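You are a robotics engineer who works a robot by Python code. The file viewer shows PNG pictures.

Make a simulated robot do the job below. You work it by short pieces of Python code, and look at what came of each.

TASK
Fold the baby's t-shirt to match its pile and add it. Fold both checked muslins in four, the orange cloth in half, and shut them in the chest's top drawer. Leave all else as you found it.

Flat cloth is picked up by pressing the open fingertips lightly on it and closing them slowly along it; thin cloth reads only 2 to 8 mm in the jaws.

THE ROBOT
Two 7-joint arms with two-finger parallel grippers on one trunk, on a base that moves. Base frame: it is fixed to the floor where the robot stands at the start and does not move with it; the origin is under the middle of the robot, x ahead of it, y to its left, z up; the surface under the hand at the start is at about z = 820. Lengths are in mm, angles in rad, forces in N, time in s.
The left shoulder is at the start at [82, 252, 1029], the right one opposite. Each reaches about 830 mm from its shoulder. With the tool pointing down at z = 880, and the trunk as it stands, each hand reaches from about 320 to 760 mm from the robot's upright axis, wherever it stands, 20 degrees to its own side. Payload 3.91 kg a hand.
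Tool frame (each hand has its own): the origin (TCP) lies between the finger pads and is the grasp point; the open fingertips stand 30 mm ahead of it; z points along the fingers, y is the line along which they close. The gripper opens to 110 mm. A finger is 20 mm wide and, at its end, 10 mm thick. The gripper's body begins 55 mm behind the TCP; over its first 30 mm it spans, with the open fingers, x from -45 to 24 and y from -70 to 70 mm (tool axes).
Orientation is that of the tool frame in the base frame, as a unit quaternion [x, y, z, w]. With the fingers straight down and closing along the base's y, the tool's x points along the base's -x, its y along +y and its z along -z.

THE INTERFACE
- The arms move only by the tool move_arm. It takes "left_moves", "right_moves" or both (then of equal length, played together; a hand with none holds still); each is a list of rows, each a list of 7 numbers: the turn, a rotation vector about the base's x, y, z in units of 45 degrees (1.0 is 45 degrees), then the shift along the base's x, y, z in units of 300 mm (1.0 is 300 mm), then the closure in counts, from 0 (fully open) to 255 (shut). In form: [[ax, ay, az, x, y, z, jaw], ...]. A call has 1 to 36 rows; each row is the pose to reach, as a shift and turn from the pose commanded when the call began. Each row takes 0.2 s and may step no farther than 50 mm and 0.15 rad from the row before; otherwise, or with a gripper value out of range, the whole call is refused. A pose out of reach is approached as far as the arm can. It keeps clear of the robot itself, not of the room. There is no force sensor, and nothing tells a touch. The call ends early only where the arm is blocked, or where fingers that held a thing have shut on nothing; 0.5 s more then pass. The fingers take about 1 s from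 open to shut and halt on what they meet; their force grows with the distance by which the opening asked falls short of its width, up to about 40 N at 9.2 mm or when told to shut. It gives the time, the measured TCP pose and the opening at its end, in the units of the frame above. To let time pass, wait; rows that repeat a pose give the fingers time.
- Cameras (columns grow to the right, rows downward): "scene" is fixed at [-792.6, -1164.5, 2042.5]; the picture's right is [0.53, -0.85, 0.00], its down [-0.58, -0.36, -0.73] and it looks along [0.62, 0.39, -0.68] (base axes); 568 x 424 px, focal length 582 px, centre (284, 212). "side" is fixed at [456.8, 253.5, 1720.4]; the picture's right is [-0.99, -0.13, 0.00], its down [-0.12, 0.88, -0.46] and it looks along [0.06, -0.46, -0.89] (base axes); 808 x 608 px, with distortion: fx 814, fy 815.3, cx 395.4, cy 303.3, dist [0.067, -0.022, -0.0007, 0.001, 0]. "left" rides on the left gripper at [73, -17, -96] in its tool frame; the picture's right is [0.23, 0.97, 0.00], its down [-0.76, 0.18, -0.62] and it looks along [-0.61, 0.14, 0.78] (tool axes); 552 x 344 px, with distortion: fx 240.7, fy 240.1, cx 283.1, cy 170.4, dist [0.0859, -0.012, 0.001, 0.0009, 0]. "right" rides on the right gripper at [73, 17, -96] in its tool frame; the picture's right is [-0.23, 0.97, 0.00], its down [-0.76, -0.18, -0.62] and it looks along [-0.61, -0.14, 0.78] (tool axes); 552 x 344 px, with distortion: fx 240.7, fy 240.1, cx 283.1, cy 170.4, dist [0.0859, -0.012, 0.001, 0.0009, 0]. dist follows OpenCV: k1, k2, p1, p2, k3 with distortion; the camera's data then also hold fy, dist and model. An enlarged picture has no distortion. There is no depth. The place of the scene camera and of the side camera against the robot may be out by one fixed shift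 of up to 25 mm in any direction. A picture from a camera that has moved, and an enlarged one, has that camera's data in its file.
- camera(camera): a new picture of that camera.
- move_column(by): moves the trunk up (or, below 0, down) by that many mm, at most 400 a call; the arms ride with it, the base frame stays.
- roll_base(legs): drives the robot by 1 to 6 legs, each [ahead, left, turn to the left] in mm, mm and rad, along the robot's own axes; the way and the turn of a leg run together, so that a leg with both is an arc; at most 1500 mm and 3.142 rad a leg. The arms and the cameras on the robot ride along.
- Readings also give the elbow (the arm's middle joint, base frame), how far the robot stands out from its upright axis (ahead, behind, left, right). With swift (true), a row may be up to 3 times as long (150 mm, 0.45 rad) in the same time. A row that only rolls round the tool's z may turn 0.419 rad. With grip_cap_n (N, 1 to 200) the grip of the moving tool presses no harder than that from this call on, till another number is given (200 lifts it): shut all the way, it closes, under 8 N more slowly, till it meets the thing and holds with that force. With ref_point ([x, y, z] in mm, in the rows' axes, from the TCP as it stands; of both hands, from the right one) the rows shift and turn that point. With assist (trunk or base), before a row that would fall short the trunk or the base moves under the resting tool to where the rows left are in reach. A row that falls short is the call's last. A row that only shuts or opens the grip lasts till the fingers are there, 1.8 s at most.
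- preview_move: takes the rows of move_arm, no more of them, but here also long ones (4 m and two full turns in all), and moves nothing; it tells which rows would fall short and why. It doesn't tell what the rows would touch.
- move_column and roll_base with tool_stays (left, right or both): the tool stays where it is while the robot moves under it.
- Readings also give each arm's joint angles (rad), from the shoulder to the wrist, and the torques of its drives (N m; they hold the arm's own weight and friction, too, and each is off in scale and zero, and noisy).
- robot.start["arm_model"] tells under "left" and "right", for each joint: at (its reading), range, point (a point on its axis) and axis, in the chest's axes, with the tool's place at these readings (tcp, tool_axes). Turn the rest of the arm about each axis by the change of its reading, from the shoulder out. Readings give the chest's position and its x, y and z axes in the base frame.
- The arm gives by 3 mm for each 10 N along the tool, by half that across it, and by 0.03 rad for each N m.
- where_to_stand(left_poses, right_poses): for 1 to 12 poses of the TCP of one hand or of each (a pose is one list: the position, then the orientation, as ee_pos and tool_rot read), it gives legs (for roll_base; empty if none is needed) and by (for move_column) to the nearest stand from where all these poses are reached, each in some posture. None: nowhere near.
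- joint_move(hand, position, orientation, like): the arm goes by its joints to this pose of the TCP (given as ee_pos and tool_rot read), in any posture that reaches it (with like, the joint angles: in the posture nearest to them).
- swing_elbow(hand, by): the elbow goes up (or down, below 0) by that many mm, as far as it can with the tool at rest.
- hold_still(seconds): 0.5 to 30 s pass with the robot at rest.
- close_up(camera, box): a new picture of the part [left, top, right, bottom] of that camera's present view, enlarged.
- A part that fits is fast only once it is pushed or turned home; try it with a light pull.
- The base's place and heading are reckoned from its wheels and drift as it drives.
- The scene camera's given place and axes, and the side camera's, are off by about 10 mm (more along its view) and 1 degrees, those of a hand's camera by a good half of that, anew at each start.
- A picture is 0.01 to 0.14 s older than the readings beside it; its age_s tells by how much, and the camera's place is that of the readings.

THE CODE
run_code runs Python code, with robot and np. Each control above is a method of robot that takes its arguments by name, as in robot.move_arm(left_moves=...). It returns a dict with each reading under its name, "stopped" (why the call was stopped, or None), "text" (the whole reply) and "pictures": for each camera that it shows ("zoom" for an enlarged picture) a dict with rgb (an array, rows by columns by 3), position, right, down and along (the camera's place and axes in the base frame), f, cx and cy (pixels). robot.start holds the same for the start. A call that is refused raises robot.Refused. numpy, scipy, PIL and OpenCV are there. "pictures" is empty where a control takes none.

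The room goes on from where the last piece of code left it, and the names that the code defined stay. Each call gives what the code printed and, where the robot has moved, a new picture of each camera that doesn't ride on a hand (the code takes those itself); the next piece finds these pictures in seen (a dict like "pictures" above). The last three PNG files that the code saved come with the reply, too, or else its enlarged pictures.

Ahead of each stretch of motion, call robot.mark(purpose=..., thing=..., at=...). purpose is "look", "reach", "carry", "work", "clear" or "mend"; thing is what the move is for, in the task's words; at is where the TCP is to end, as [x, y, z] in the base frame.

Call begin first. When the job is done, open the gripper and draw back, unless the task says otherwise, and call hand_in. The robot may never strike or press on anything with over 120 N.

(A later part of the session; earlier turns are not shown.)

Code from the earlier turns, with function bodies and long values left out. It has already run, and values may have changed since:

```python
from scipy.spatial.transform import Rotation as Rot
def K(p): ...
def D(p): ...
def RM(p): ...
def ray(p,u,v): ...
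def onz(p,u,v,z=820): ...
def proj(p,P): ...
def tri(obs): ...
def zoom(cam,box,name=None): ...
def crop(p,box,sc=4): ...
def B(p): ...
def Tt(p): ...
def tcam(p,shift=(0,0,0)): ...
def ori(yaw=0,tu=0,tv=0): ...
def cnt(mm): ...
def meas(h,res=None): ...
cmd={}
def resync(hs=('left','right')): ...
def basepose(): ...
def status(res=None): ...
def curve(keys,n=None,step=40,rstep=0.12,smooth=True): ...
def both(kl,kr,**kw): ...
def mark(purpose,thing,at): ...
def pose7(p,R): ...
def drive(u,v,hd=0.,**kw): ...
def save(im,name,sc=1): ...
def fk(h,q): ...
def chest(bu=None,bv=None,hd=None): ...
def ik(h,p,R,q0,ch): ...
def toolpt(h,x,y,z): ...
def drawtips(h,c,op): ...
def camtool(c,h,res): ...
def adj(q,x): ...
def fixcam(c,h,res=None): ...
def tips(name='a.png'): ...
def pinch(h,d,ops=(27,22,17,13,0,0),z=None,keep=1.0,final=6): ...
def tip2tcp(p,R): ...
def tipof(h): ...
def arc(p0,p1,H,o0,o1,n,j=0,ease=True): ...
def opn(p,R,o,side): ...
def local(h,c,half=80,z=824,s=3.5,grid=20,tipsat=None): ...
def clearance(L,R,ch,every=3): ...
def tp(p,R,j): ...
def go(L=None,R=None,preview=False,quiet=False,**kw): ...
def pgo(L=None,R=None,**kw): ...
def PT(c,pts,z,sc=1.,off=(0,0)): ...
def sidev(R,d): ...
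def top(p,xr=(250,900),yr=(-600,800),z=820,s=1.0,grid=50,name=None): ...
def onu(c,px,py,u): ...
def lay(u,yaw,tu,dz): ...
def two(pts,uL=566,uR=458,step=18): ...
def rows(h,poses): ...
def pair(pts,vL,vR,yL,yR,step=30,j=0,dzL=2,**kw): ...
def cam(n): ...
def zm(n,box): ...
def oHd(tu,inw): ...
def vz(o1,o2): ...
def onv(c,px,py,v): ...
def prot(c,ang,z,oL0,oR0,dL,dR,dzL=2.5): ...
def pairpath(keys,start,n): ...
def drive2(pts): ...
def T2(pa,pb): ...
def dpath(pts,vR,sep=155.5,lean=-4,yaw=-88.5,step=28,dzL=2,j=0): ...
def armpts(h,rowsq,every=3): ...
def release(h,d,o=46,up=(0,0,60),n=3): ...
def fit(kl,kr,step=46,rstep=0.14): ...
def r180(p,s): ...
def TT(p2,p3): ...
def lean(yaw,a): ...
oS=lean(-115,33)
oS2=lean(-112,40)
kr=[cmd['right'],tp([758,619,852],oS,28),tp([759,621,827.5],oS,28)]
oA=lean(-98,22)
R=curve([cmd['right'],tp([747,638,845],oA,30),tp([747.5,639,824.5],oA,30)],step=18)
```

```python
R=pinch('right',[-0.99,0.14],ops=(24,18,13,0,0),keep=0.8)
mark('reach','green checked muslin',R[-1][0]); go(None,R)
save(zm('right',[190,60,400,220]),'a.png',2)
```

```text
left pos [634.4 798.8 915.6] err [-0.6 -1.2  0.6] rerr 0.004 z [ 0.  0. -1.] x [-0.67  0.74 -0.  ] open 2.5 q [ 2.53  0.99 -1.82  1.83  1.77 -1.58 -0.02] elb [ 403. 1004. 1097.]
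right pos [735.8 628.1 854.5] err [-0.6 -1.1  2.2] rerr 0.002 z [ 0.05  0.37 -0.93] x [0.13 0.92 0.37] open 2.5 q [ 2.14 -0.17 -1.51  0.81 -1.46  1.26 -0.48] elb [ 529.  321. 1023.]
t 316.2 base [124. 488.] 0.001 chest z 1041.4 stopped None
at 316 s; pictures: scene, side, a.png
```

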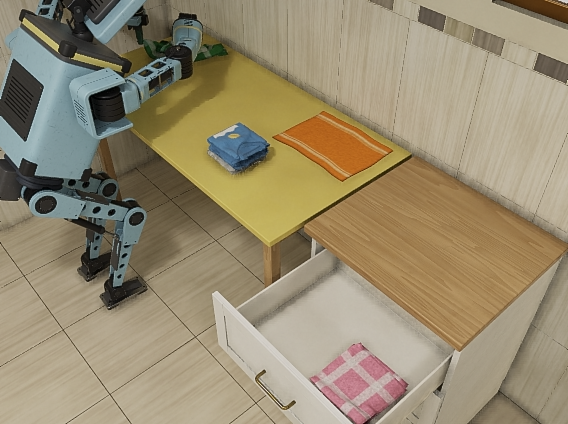

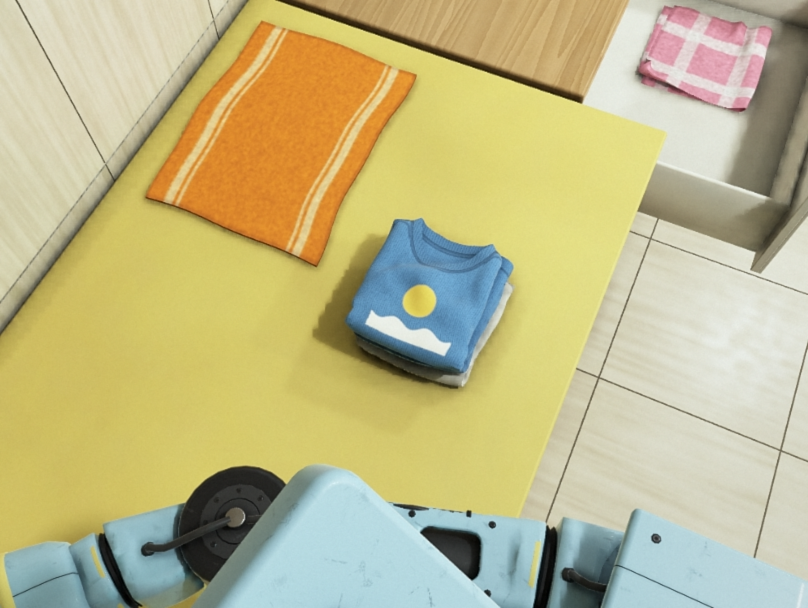

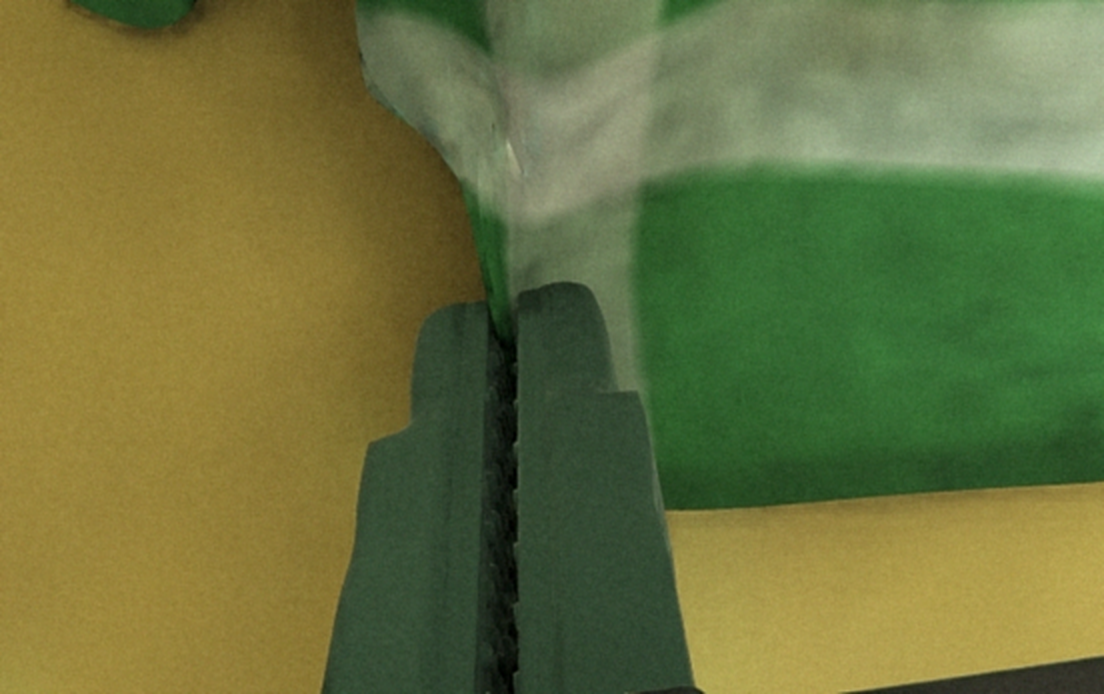

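```python
kl=[cmd['left'],tp([645,790,930],ori(-58,4,2),0),tp([675,725,1040],ori(-80,16,8),0),tp([700,640,1150],ori(-90,32,12),0)]
kr=[cmd['right'],tp([728,600,880],ori(-96,6,22),0),tp([705,460,1020],ori(-92,18,22),0),tp([700,338,1148],ori(-90,32,20),0)]
L,R=both(kl,kr,step=30,rstep=0.1)
print([int(np.linalg.norm((l[0]+l[1].apply([0,0,30]))-(r[0]+r[1].apply([0,0,30])))) for l,r in zip(L,R)])
if go(L,R,preview=True):
    mark('work','green checked muslin',R[-1][0]); go(L,R)
    a=cam('left');b=cam('right')
    save(np.concatenate([a['rgb'],b['rgb']],1),'a.png',1.4)
    save(zm('scene',[110,0,270,120]),'c.png',1.8)
```

```text
[204, 211, 219, 226, 234, 241, 248, 255, 262, 270, 277, 283, 290, 296, 302]
every row is in reach
left pos [ 683.6  634.  1174.9] err [-0.6 -0.1  0.1] rerr 0.007 z [ 0.53  0.19 -0.83] x [-0.06  0.98  0.19] open 2.2 q [ 2.87  0.44 -1.62  1.53  1.61 -1.76 -0.55] elb [ 447.  856. 1234.]
right pos [ 683.8  327.7 1171.5] err [-0.6 -0.6 -0.2] rerr 0.007 z [ 0.52  0.32 -0.79] x [-0.1   0.94  0.32] open 2.5 q [ 2.62  0.7  -1.28  1.64 -1.46  1.52 -0.54] elb [ 447.   45. 1158.]
t 319.9 base [124. 488.] 0.001 chest z 1042.1 stopped None
at 321 s; pictures: scene, side, a.png, c.png
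```

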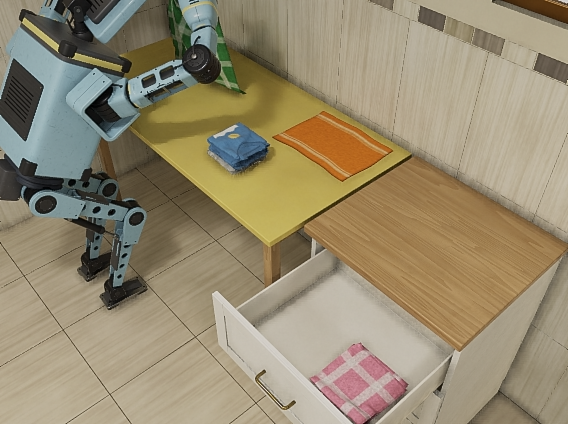

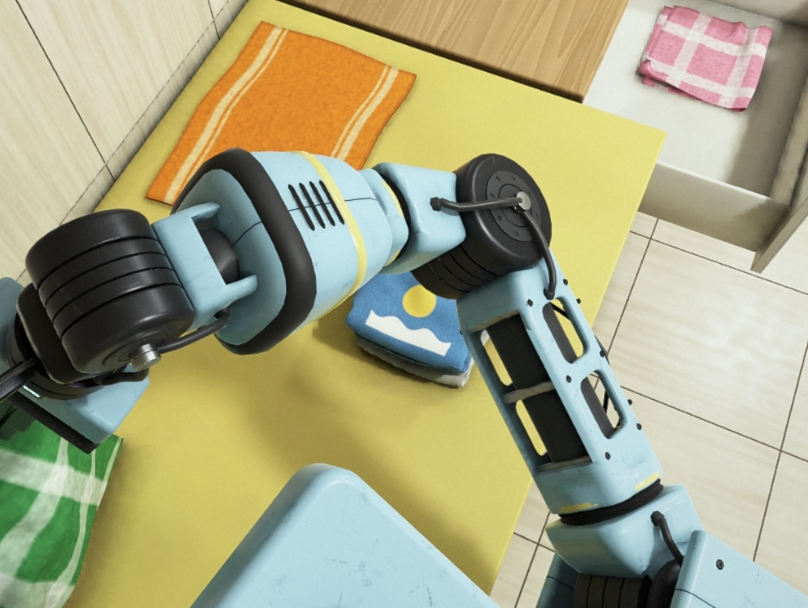

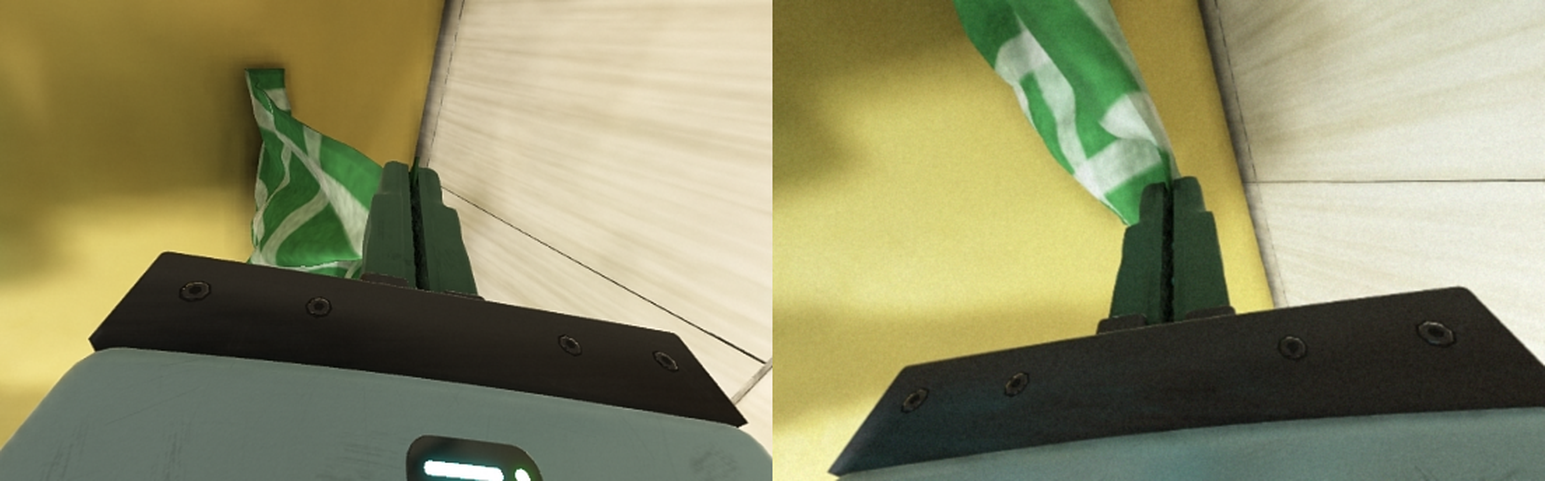

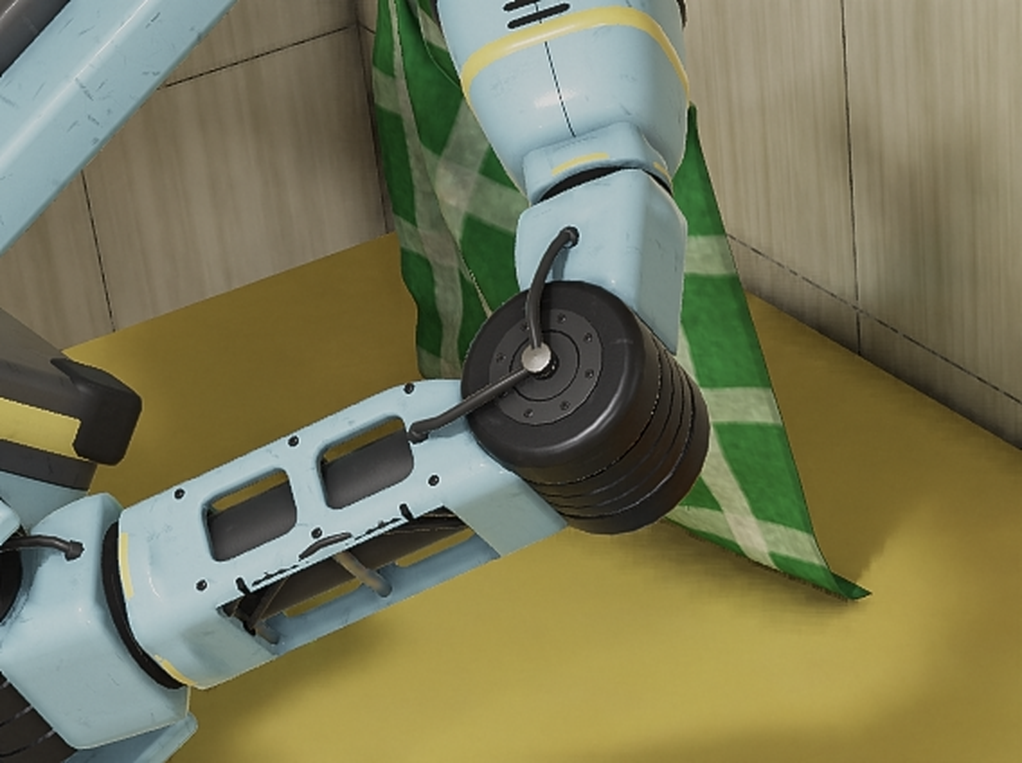

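```python
mark('work','green checked muslin',[262,160,1171])
drive(-300,320)
a=cam('left');b=cam('right')
save(np.concatenate([a['rgb'],b['rgb']],1),'a.png',1.4)
sc=zm('scene',[70,20,250,190]); save(sc,'c.png',1.8)
sd=zm('side',[350,300,808,608]); save(sd,'b.png')
```

```text
left pos [ 257.8  469.6 1174.6] err [0. 0. 0.] rerr 0.000 z [ 0.53  0.2  -0.83] x [-0.06  0.98  0.2 ] open 2.2 q [ 2.89  0.44 -1.64  1.53  1.62 -1.75 -0.55] elb [  17.  690. 1237.]
right pos [ 258.3  164.  1171. ] err [0. 0. 0.] rerr 0.000 z [ 0.51  0.32 -0.79] x [-0.1   0.94  0.32] open 2.5 q [ 2.62  0.7  -1.28  1.64 -1.46  1.52 -0.54] elb [  22. -120. 1158.]
t 324.1 base [-302.  322.] -0.001 chest z 1042.0 stopped None
at 325 s; pictures: scene, side, a.png, c.png, b.png
```

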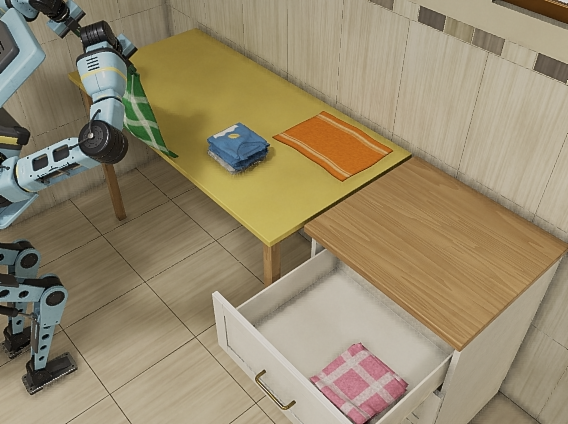

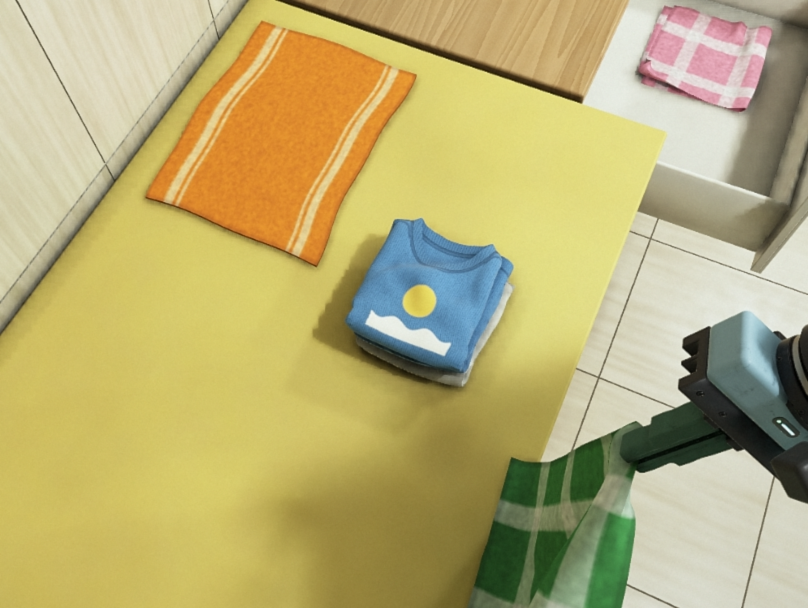

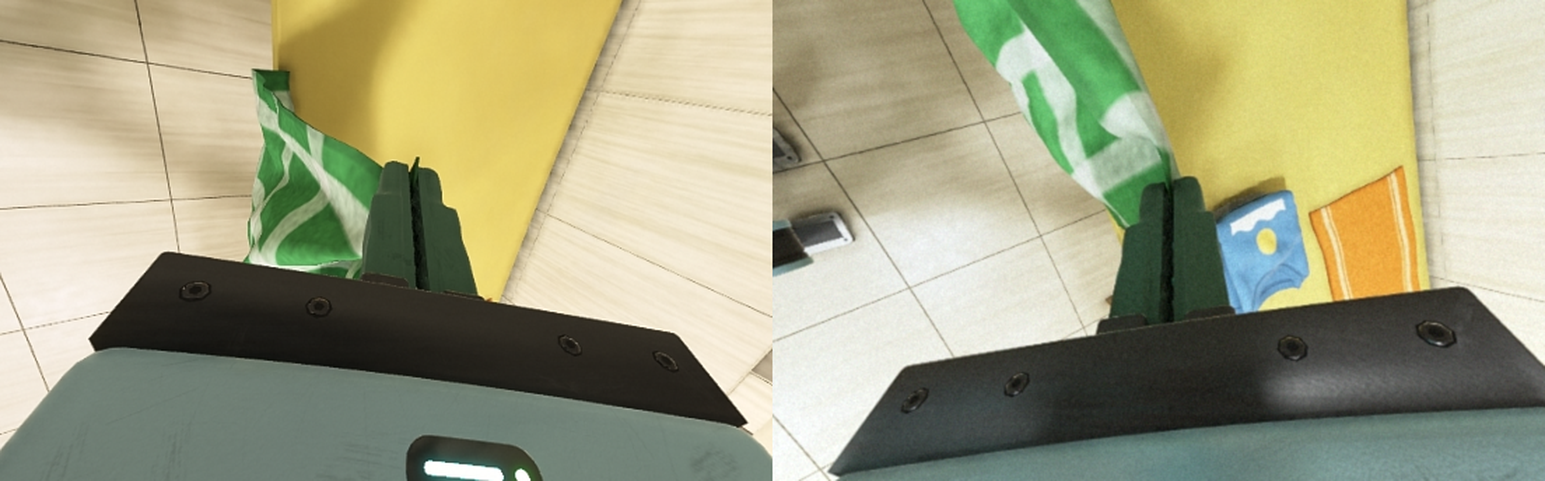

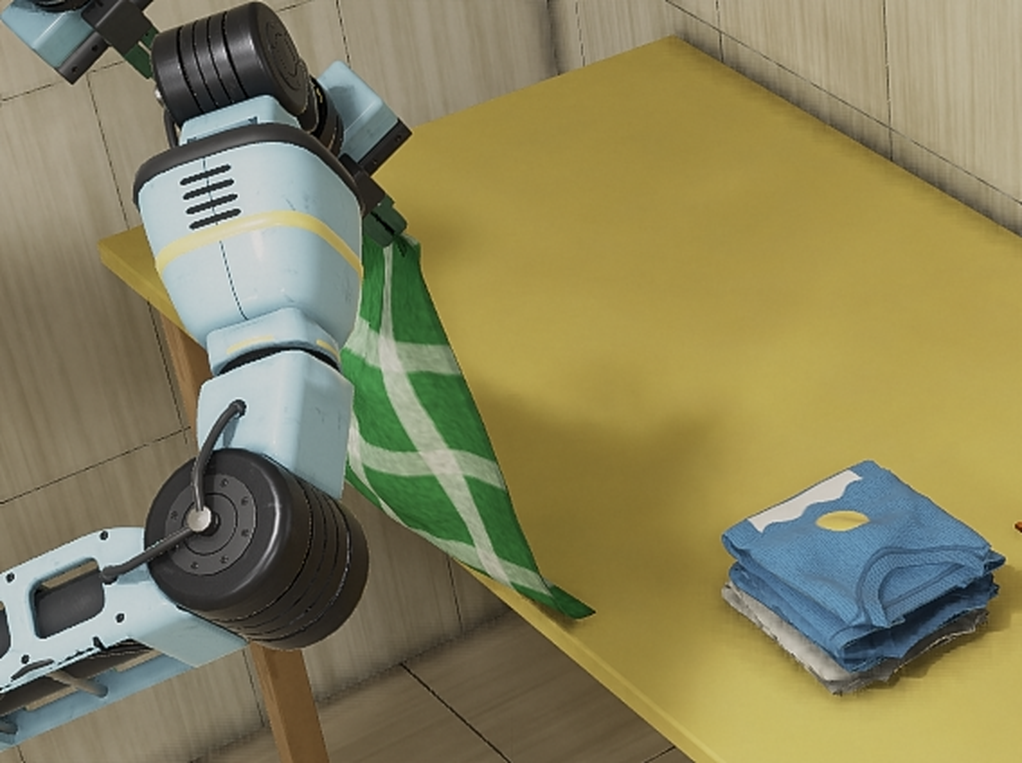

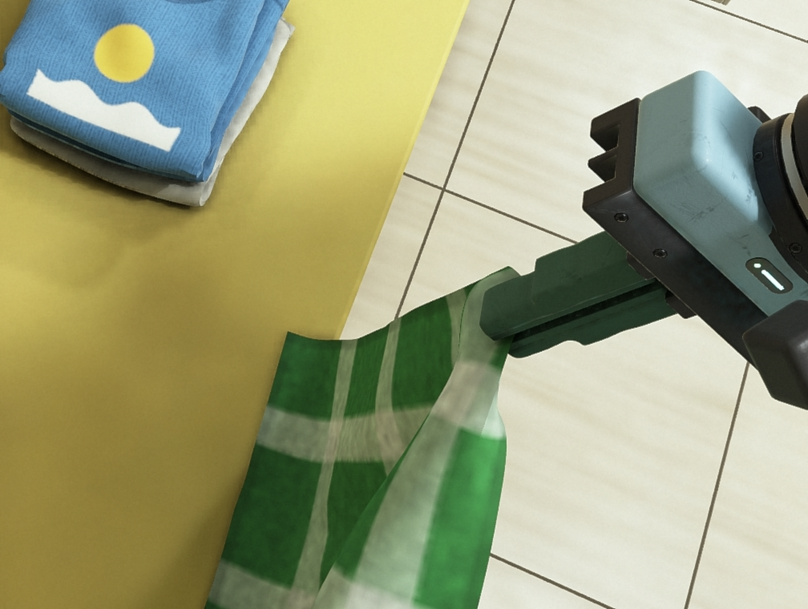

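```python
print(onz(sd,288,332,823).round(), onz(a,289/1.4,71/1.4,823).round(), onz(a,252/1.4,70/1.4,823).round(), onz(sc,595/1.8,613/1.8,823).round())
print('table edge',onz(a,273/1.4,20/1.4,820).round(),onz(sd,400,190,820).round())
z1=zm('left',[150,30,330,220]); save(z1,'a.png',2)
z2=zm('right',[110,0,330,190]); save(z2,'b.png',2)
print(tipof('left'),tipof('right'))
```

```text
[355. 100. 823.] [338. 491. 823.] [297. 486. 823.] [353.  97. 823.]
table edge [322. 536. 820.] [321. -22. 820.]
[ 273.60899392  475.55210069 1149.80732391] [ 273.7423915   173.69663668 1147.17347577]
at 325 s; pictures: a.png, b.png
```

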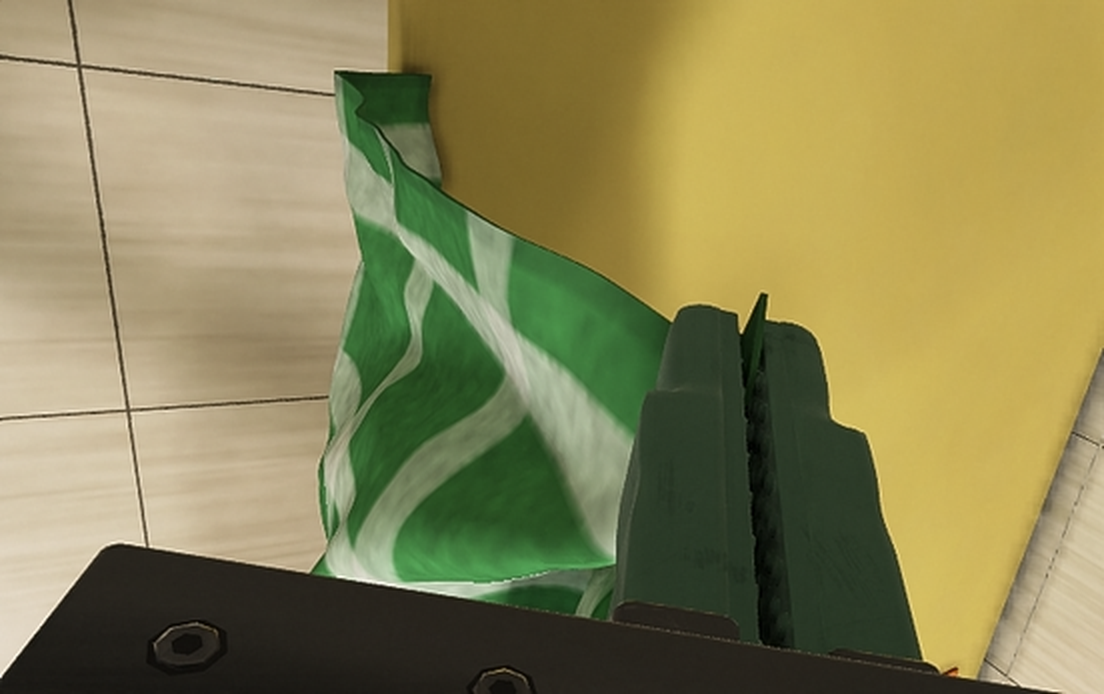

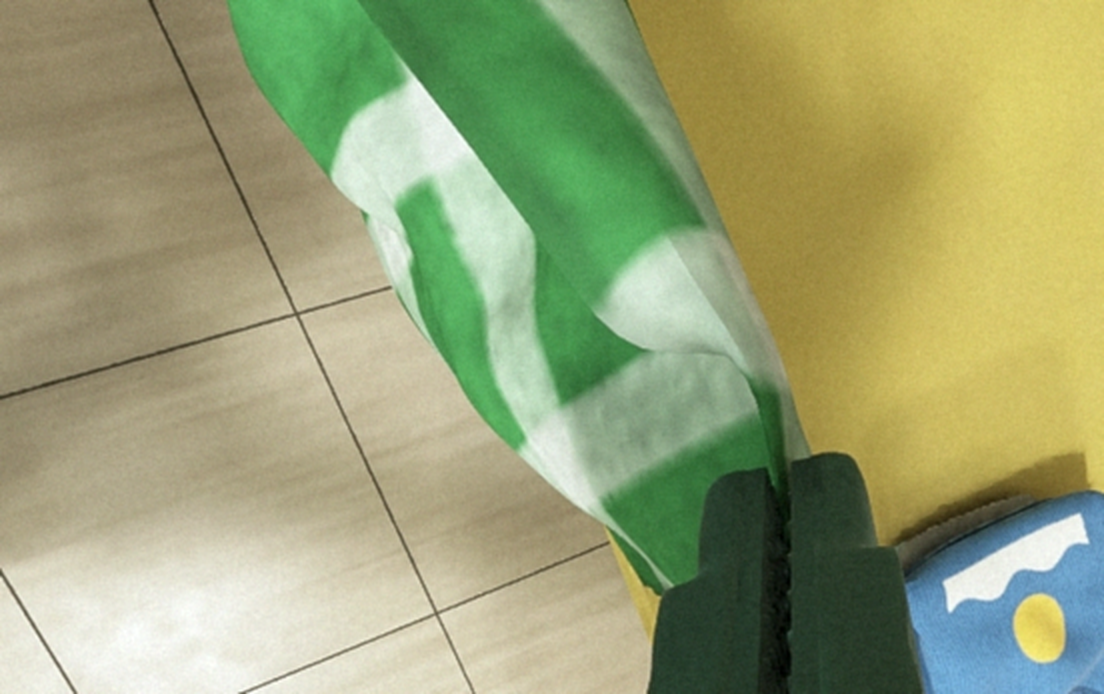

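```python
kl=[cmd['left'],tp([240,486,1140],ori(-90,28,10),0),tp([222,492,1116],ori(-90,22,8),0)]
kr=[cmd['right'],tp([240,160,1138],ori(-90,28,20),0),tp([222,152,1114],ori(-90,22,20),0)]
L,R=both(kl,kr,step=16,rstep=0.1)
if go(L,R,preview=True):
    mark('work','green checked muslin',R[-1][0]); go(L,R)
    a=cam('left');b=cam('right')
    save(np.concatenate([a['rgb'],b['rgb']],1),'a.png',1.4)
    sc=zm('scene',[70,20,250,190]); save(sc,'c.png',1.8)
    sd=zm('side',[450,350,808,608]); save(sd,'b.png')
```

```text
every row is in reach
left pos [ 210.1  487.9 1144. ] err [-0.7 -0.1  0.5] rerr 0.007 z [ 0.38  0.13 -0.92] x [-0.02  0.99  0.13] open 2.2 q [ 2.85  0.56 -1.58  1.67  1.77 -1.81 -0.48] elb [  12.  726. 1219.]
right pos [ 210.2  141.8 1140.6] err [-0.8 -0.2  0.5] rerr 0.006 z [ 0.37  0.33 -0.87] x [-0.06  0.94  0.34] open 2.5 q [ 2.58  0.8  -1.25  1.76 -1.31  1.6  -0.49] elb [   6. -146. 1141.]
t 327.5 base [-303.  325.] 0.002 chest z 1042.1 stopped None
at 331 s; pictures: scene, side, a.png, c.png, b.png
```

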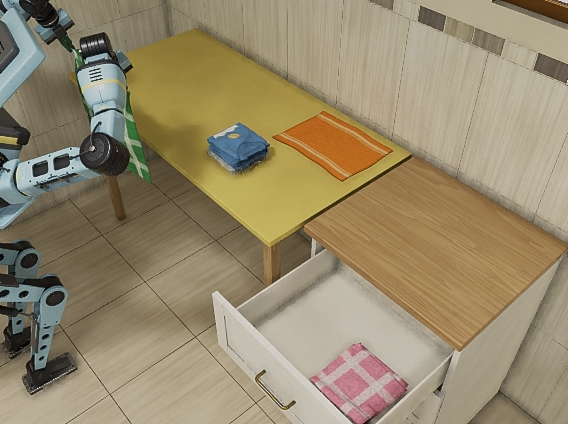

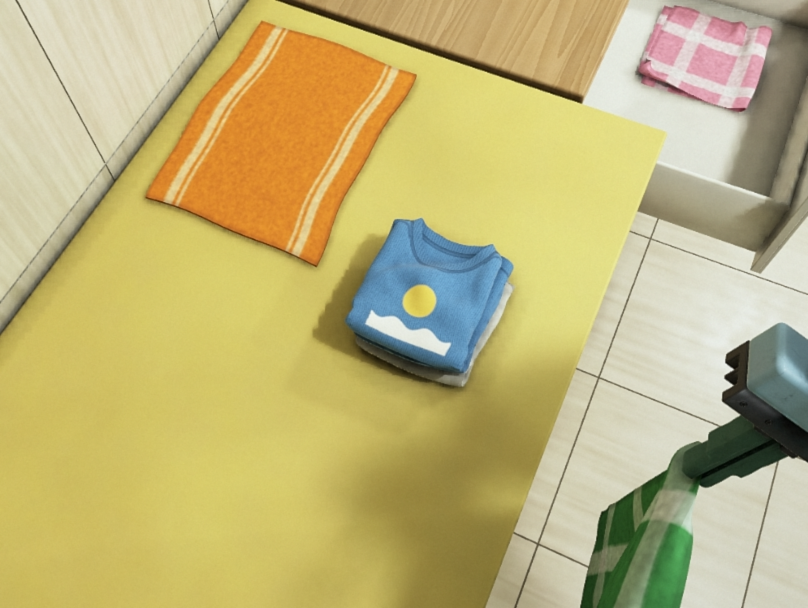

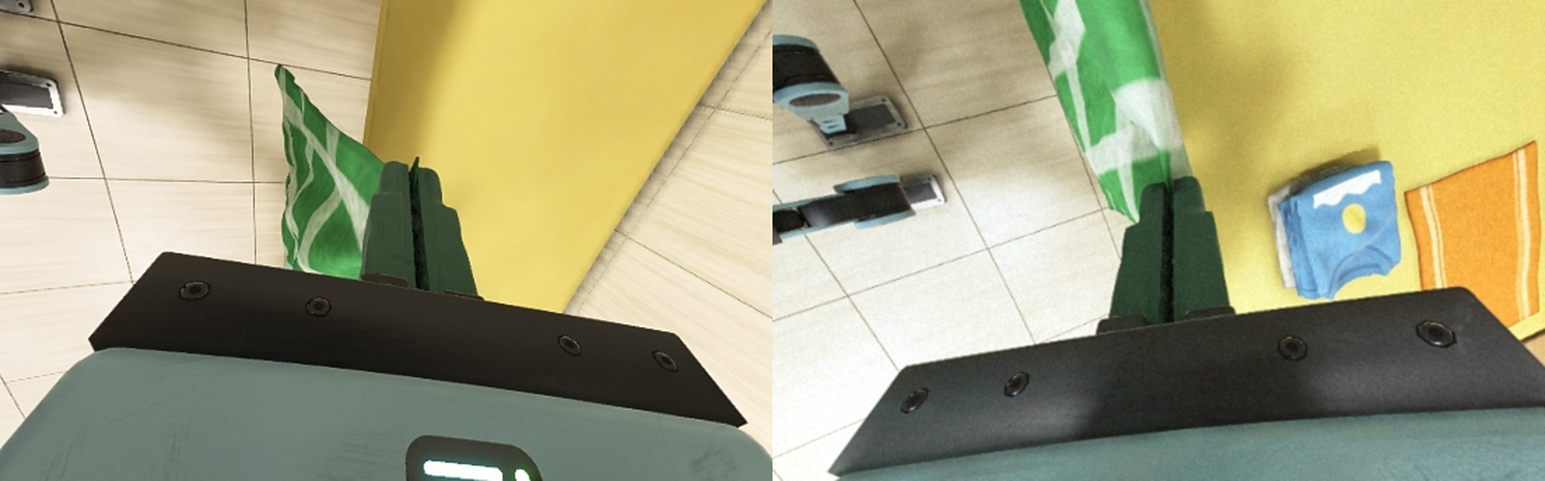

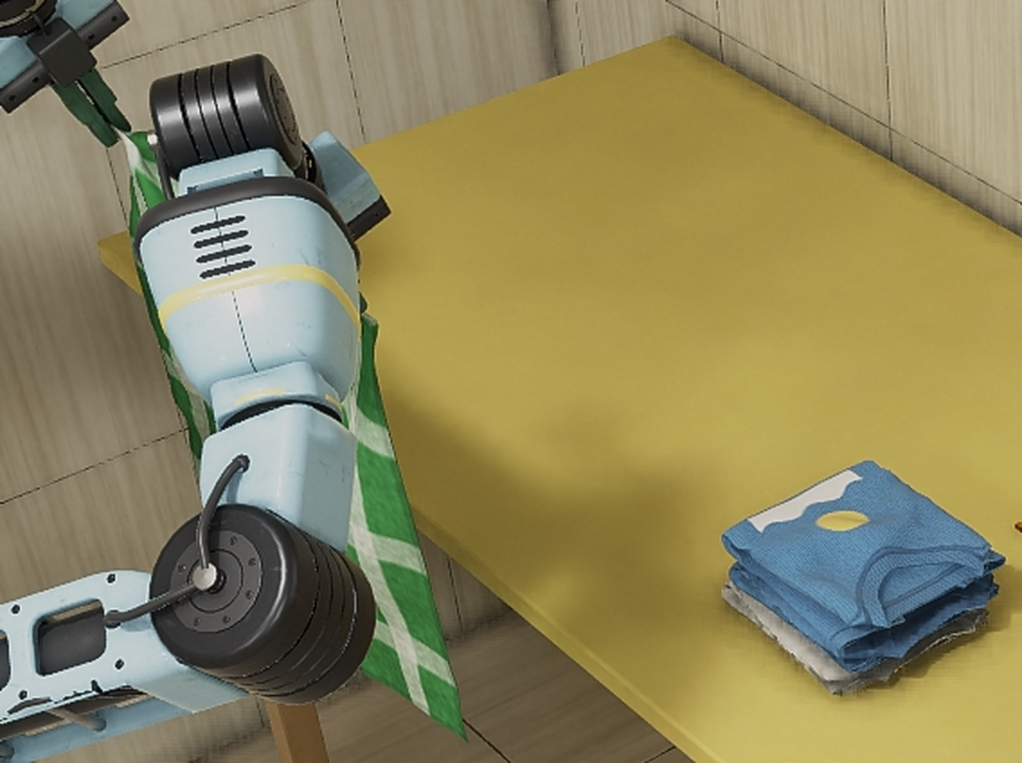

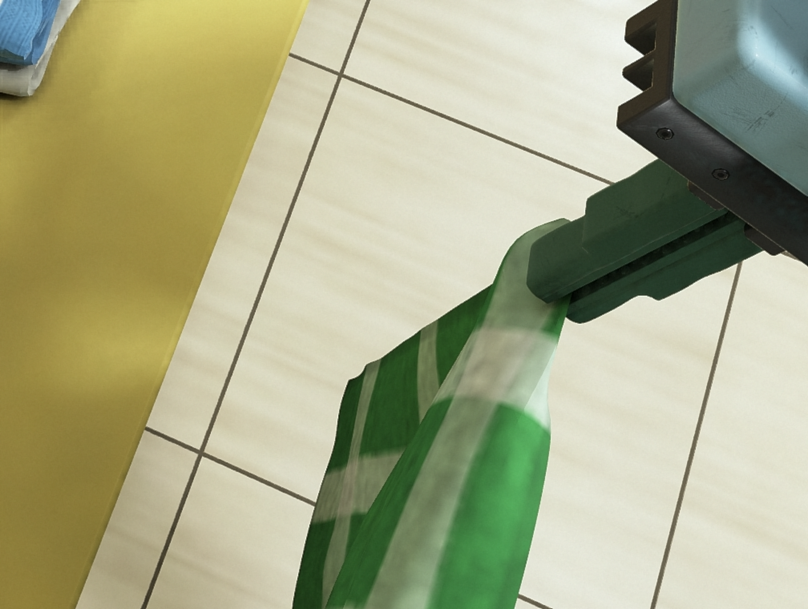

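```python
print(tri([(sc,466/1.8,740/1.8),(sd,348,380)]))
mark('work','green checked muslin',[600,135,1141])
drive(90,318)
a=cam('left');b=cam('right')
save(np.concatenate([a['rgb'],b['rgb']],1),'a.png',1.4)
sc=zm('scene',[110,0,290,150]); save(sc,'c.png',1.8)
sd=zm('side',[50,350,408,608]); save(sd,'b.png')
```

```text
(array([232.92494492,  98.8688797 , 764.54072182]), [3.1991906779580668, 3.1991906779579695])
left pos [ 602.3  481.2 1144.1] err [0. 0. 0.] rerr 0.000 z [ 0.37  0.13 -0.92] x [-0.02  0.99  0.13] open 2.2 q [ 2.84  0.55 -1.58  1.66  1.78 -1.81 -0.48] elb [ 404.  718. 1218.]
right pos [ 603.   134.4 1140.3] err [0. 0. 0.] rerr 0.000 z [ 0.37  0.33 -0.87] x [-0.06  0.94  0.34] open 2.5 q [ 2.58  0.8  -1.25  1.76 -1.31  1.6  -0.49] elb [ 399. -154. 1141.]
t 333.6 base [ 86. 320.] 0.003 chest z 1041.9 stopped None
at 334 s; pictures: scene, side, a.png, c.png, b.png
```

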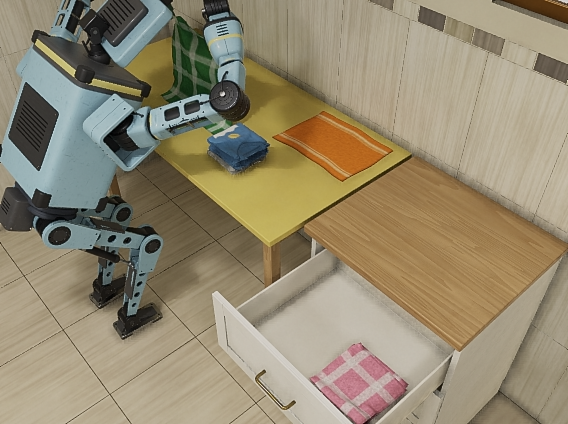

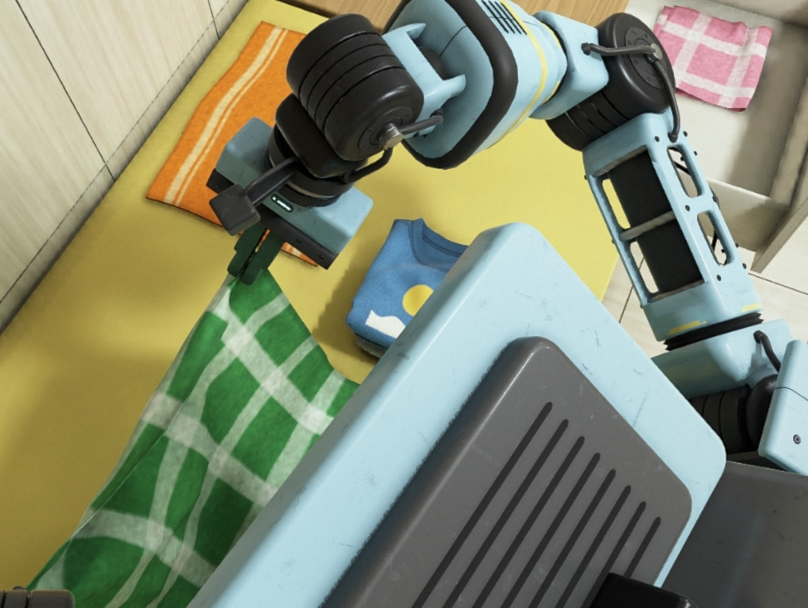

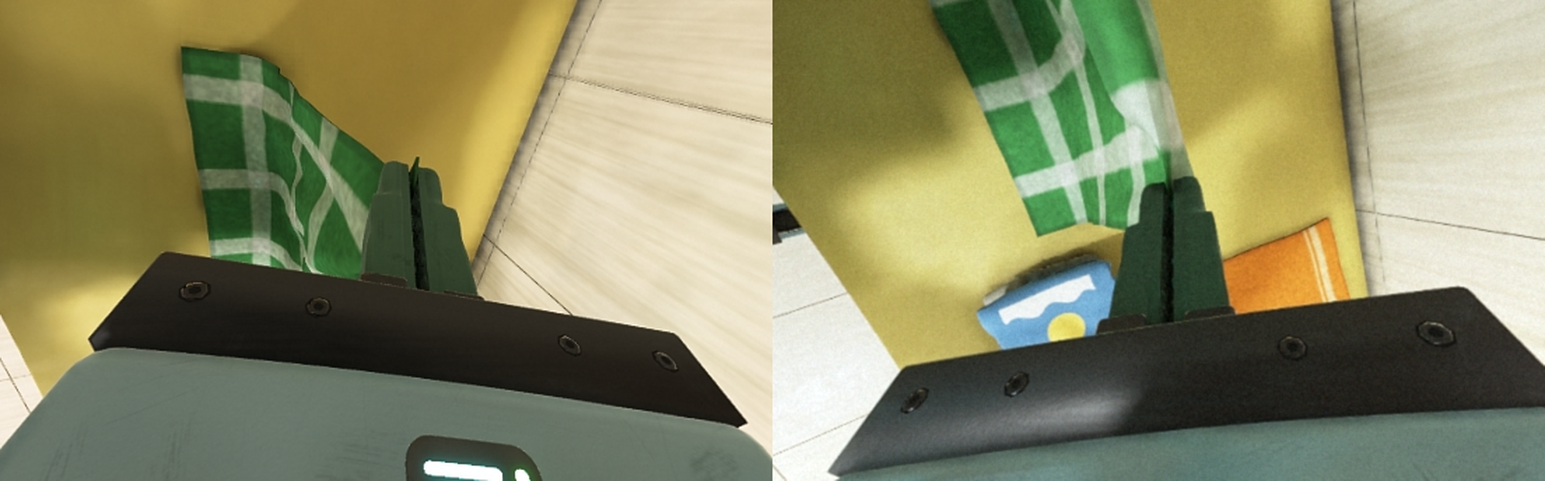

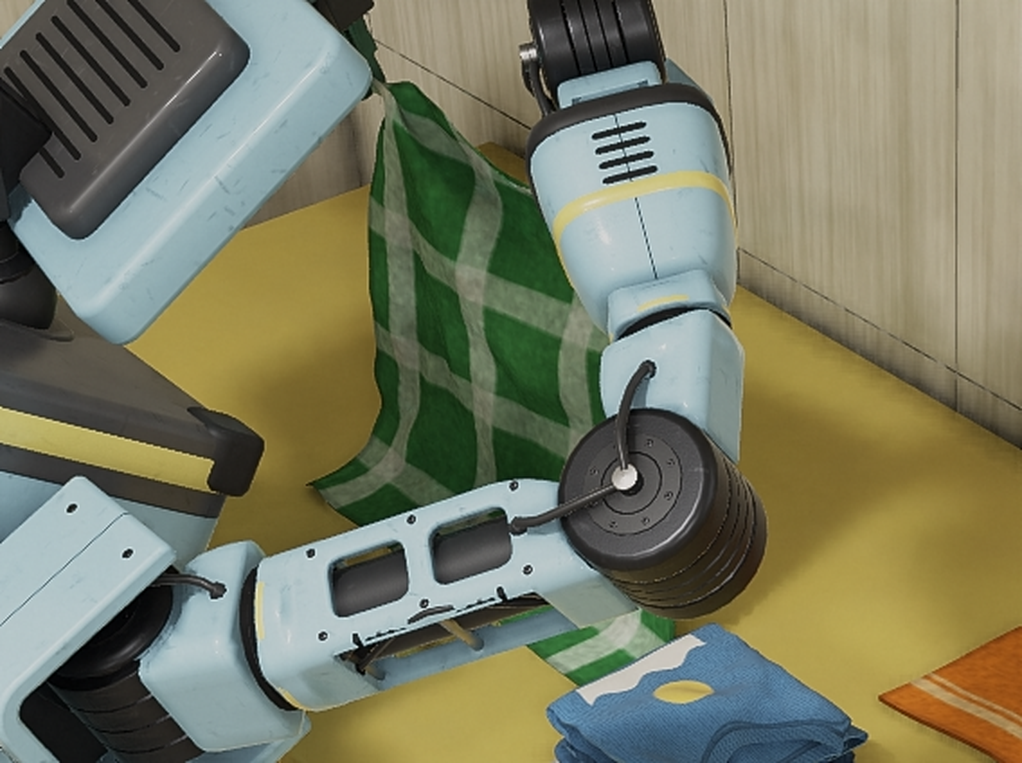

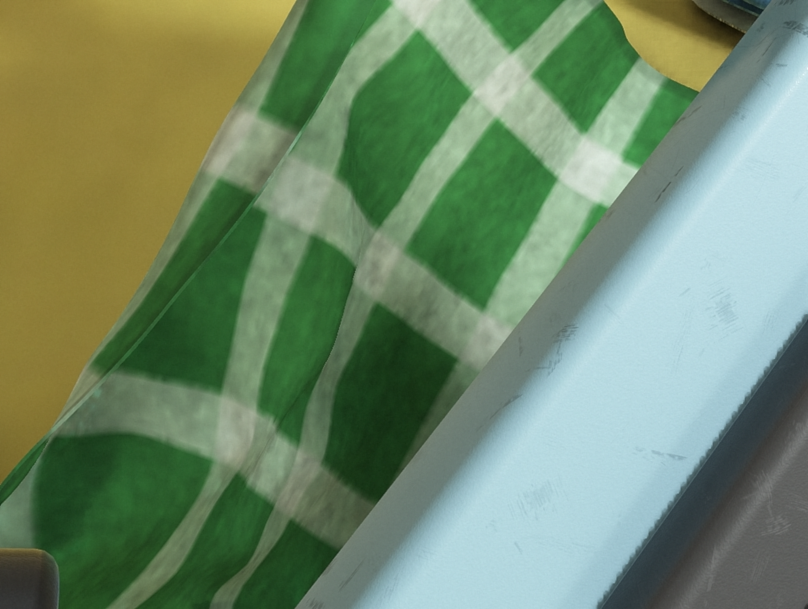

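```python
print('D',onz(a,181/1.4,46/1.4,822).round(),'mid',onz(a,209/1.4,240/1.4,822).round(),'C',onz(b,(1037-773)/1.4,236/1.4,822).round(),'mid',onz(b,(935-773)/1.4,8/1.4,822).round())
print(tipof('left'),tipof('right'))
i1=top(a,xr=(420,700),yr=(250,560),z=822,s=2.4,grid=20); i2=top(b,xr=(420,700),yr=(20,330),z=822,s=2.4,grid=20)
save(np.concatenate([i1,i2],1),'a.png')
```

```text
D [519. 487. 822.] mid [524. 273. 822.] C [512.  98. 822.] mid [516. 336. 822.]
[ 613.42838147  485.2657161  1116.51957308] [ 614.14200469  144.45277957 1114.32490038]
at 334 s; pictures: a.png
```

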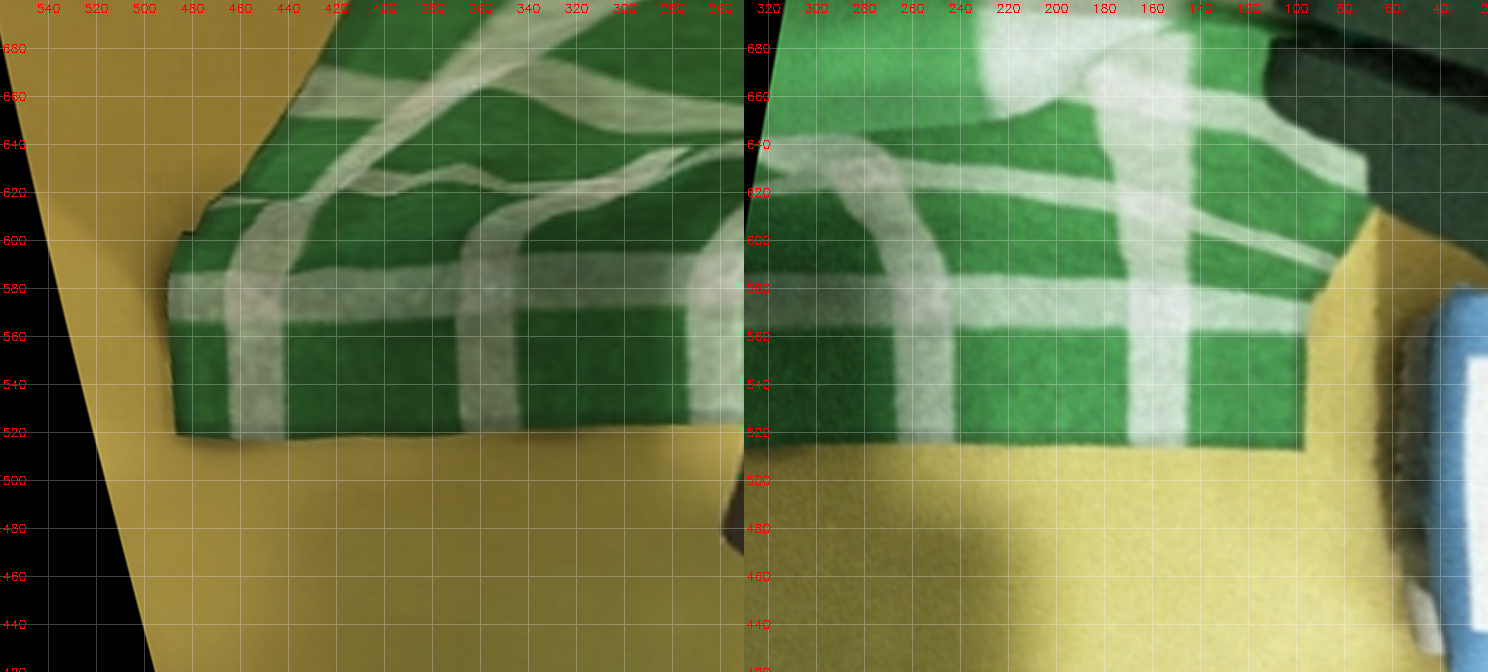

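```python
P=[(680,1055,24),(740,995,26),(765,962,26),(735,948,24),(670,934,20),(610,900,16),(568,858,13),(548,836,12)]
vL=[478,472,470,470,469,469,469,469]; vR=[132,122,118,118,117,117,117,117]
lR=[20,20,19,18,15,12,9,8]; lL=[7,5,4,4,3,2,0,0]; yL=[-90,-90,-90,-90,-86,-80,-74,-72]
kl=[cmd['left']]+[tp([u+4,vL[i],z+2],ori(yL[i],tu,lL[i]),0) for i,(u,z,tu) in enumerate(P)]
kr=[cmd['right']]+[tp([u-2,vR[i],z],ori(-90,tu,lR[i]),0) for i,(u,z,tu) in enumerate(P)]
L,R=both(kl,kr,step=24)
if go(L,R,preview=True):
    mark('work','green checked muslin',R[-1][0]); go(L,R)
    a=cam('left');b=cam('right')
    save(np.concatenate([a['rgb'],b['rgb']],1),'a.png',1.4)
    i1=top(a,xr=(460,760),yr=(340,560),z=824,s=2.6,grid=20); i2=top(b,xr=(460,760),yr=(40,260),z=824,s=2.6,grid=20)
    save(np.concatenate([i1,i2],1),'b.png')
    sd=zm('side',[100,330,458,608]); save(sd,'c.png')
```

```text
every row is in reach
left pos [545.4 468.6 867.5] err [-0.4 -0.4  0.2] rerr 0.006 z [ 0.21 -0.   -0.98] x [-0.3   0.95 -0.07] open 2.0 q [ 2.38  0.73 -1.76  2.18  1.47 -1.42  0.2 ] elb [ 434.  768. 1088.]
right pos [539.2 113.5 865. ] err [-0.6  0.6 -0.1] rerr 0.004 z [ 0.21  0.14 -0.97] x [-0.01  0.99  0.14] open 2.5 q [ 2.16  0.99 -1.52  2.25 -1.7   1.41 -0.3 ] elb [ 378. -196. 1036.]
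t 338.9 base [ 86. 320.] 0.003 chest z 1045.8 stopped None
at 339 s; pictures: scene, side, a.png, b.png, c.png
```

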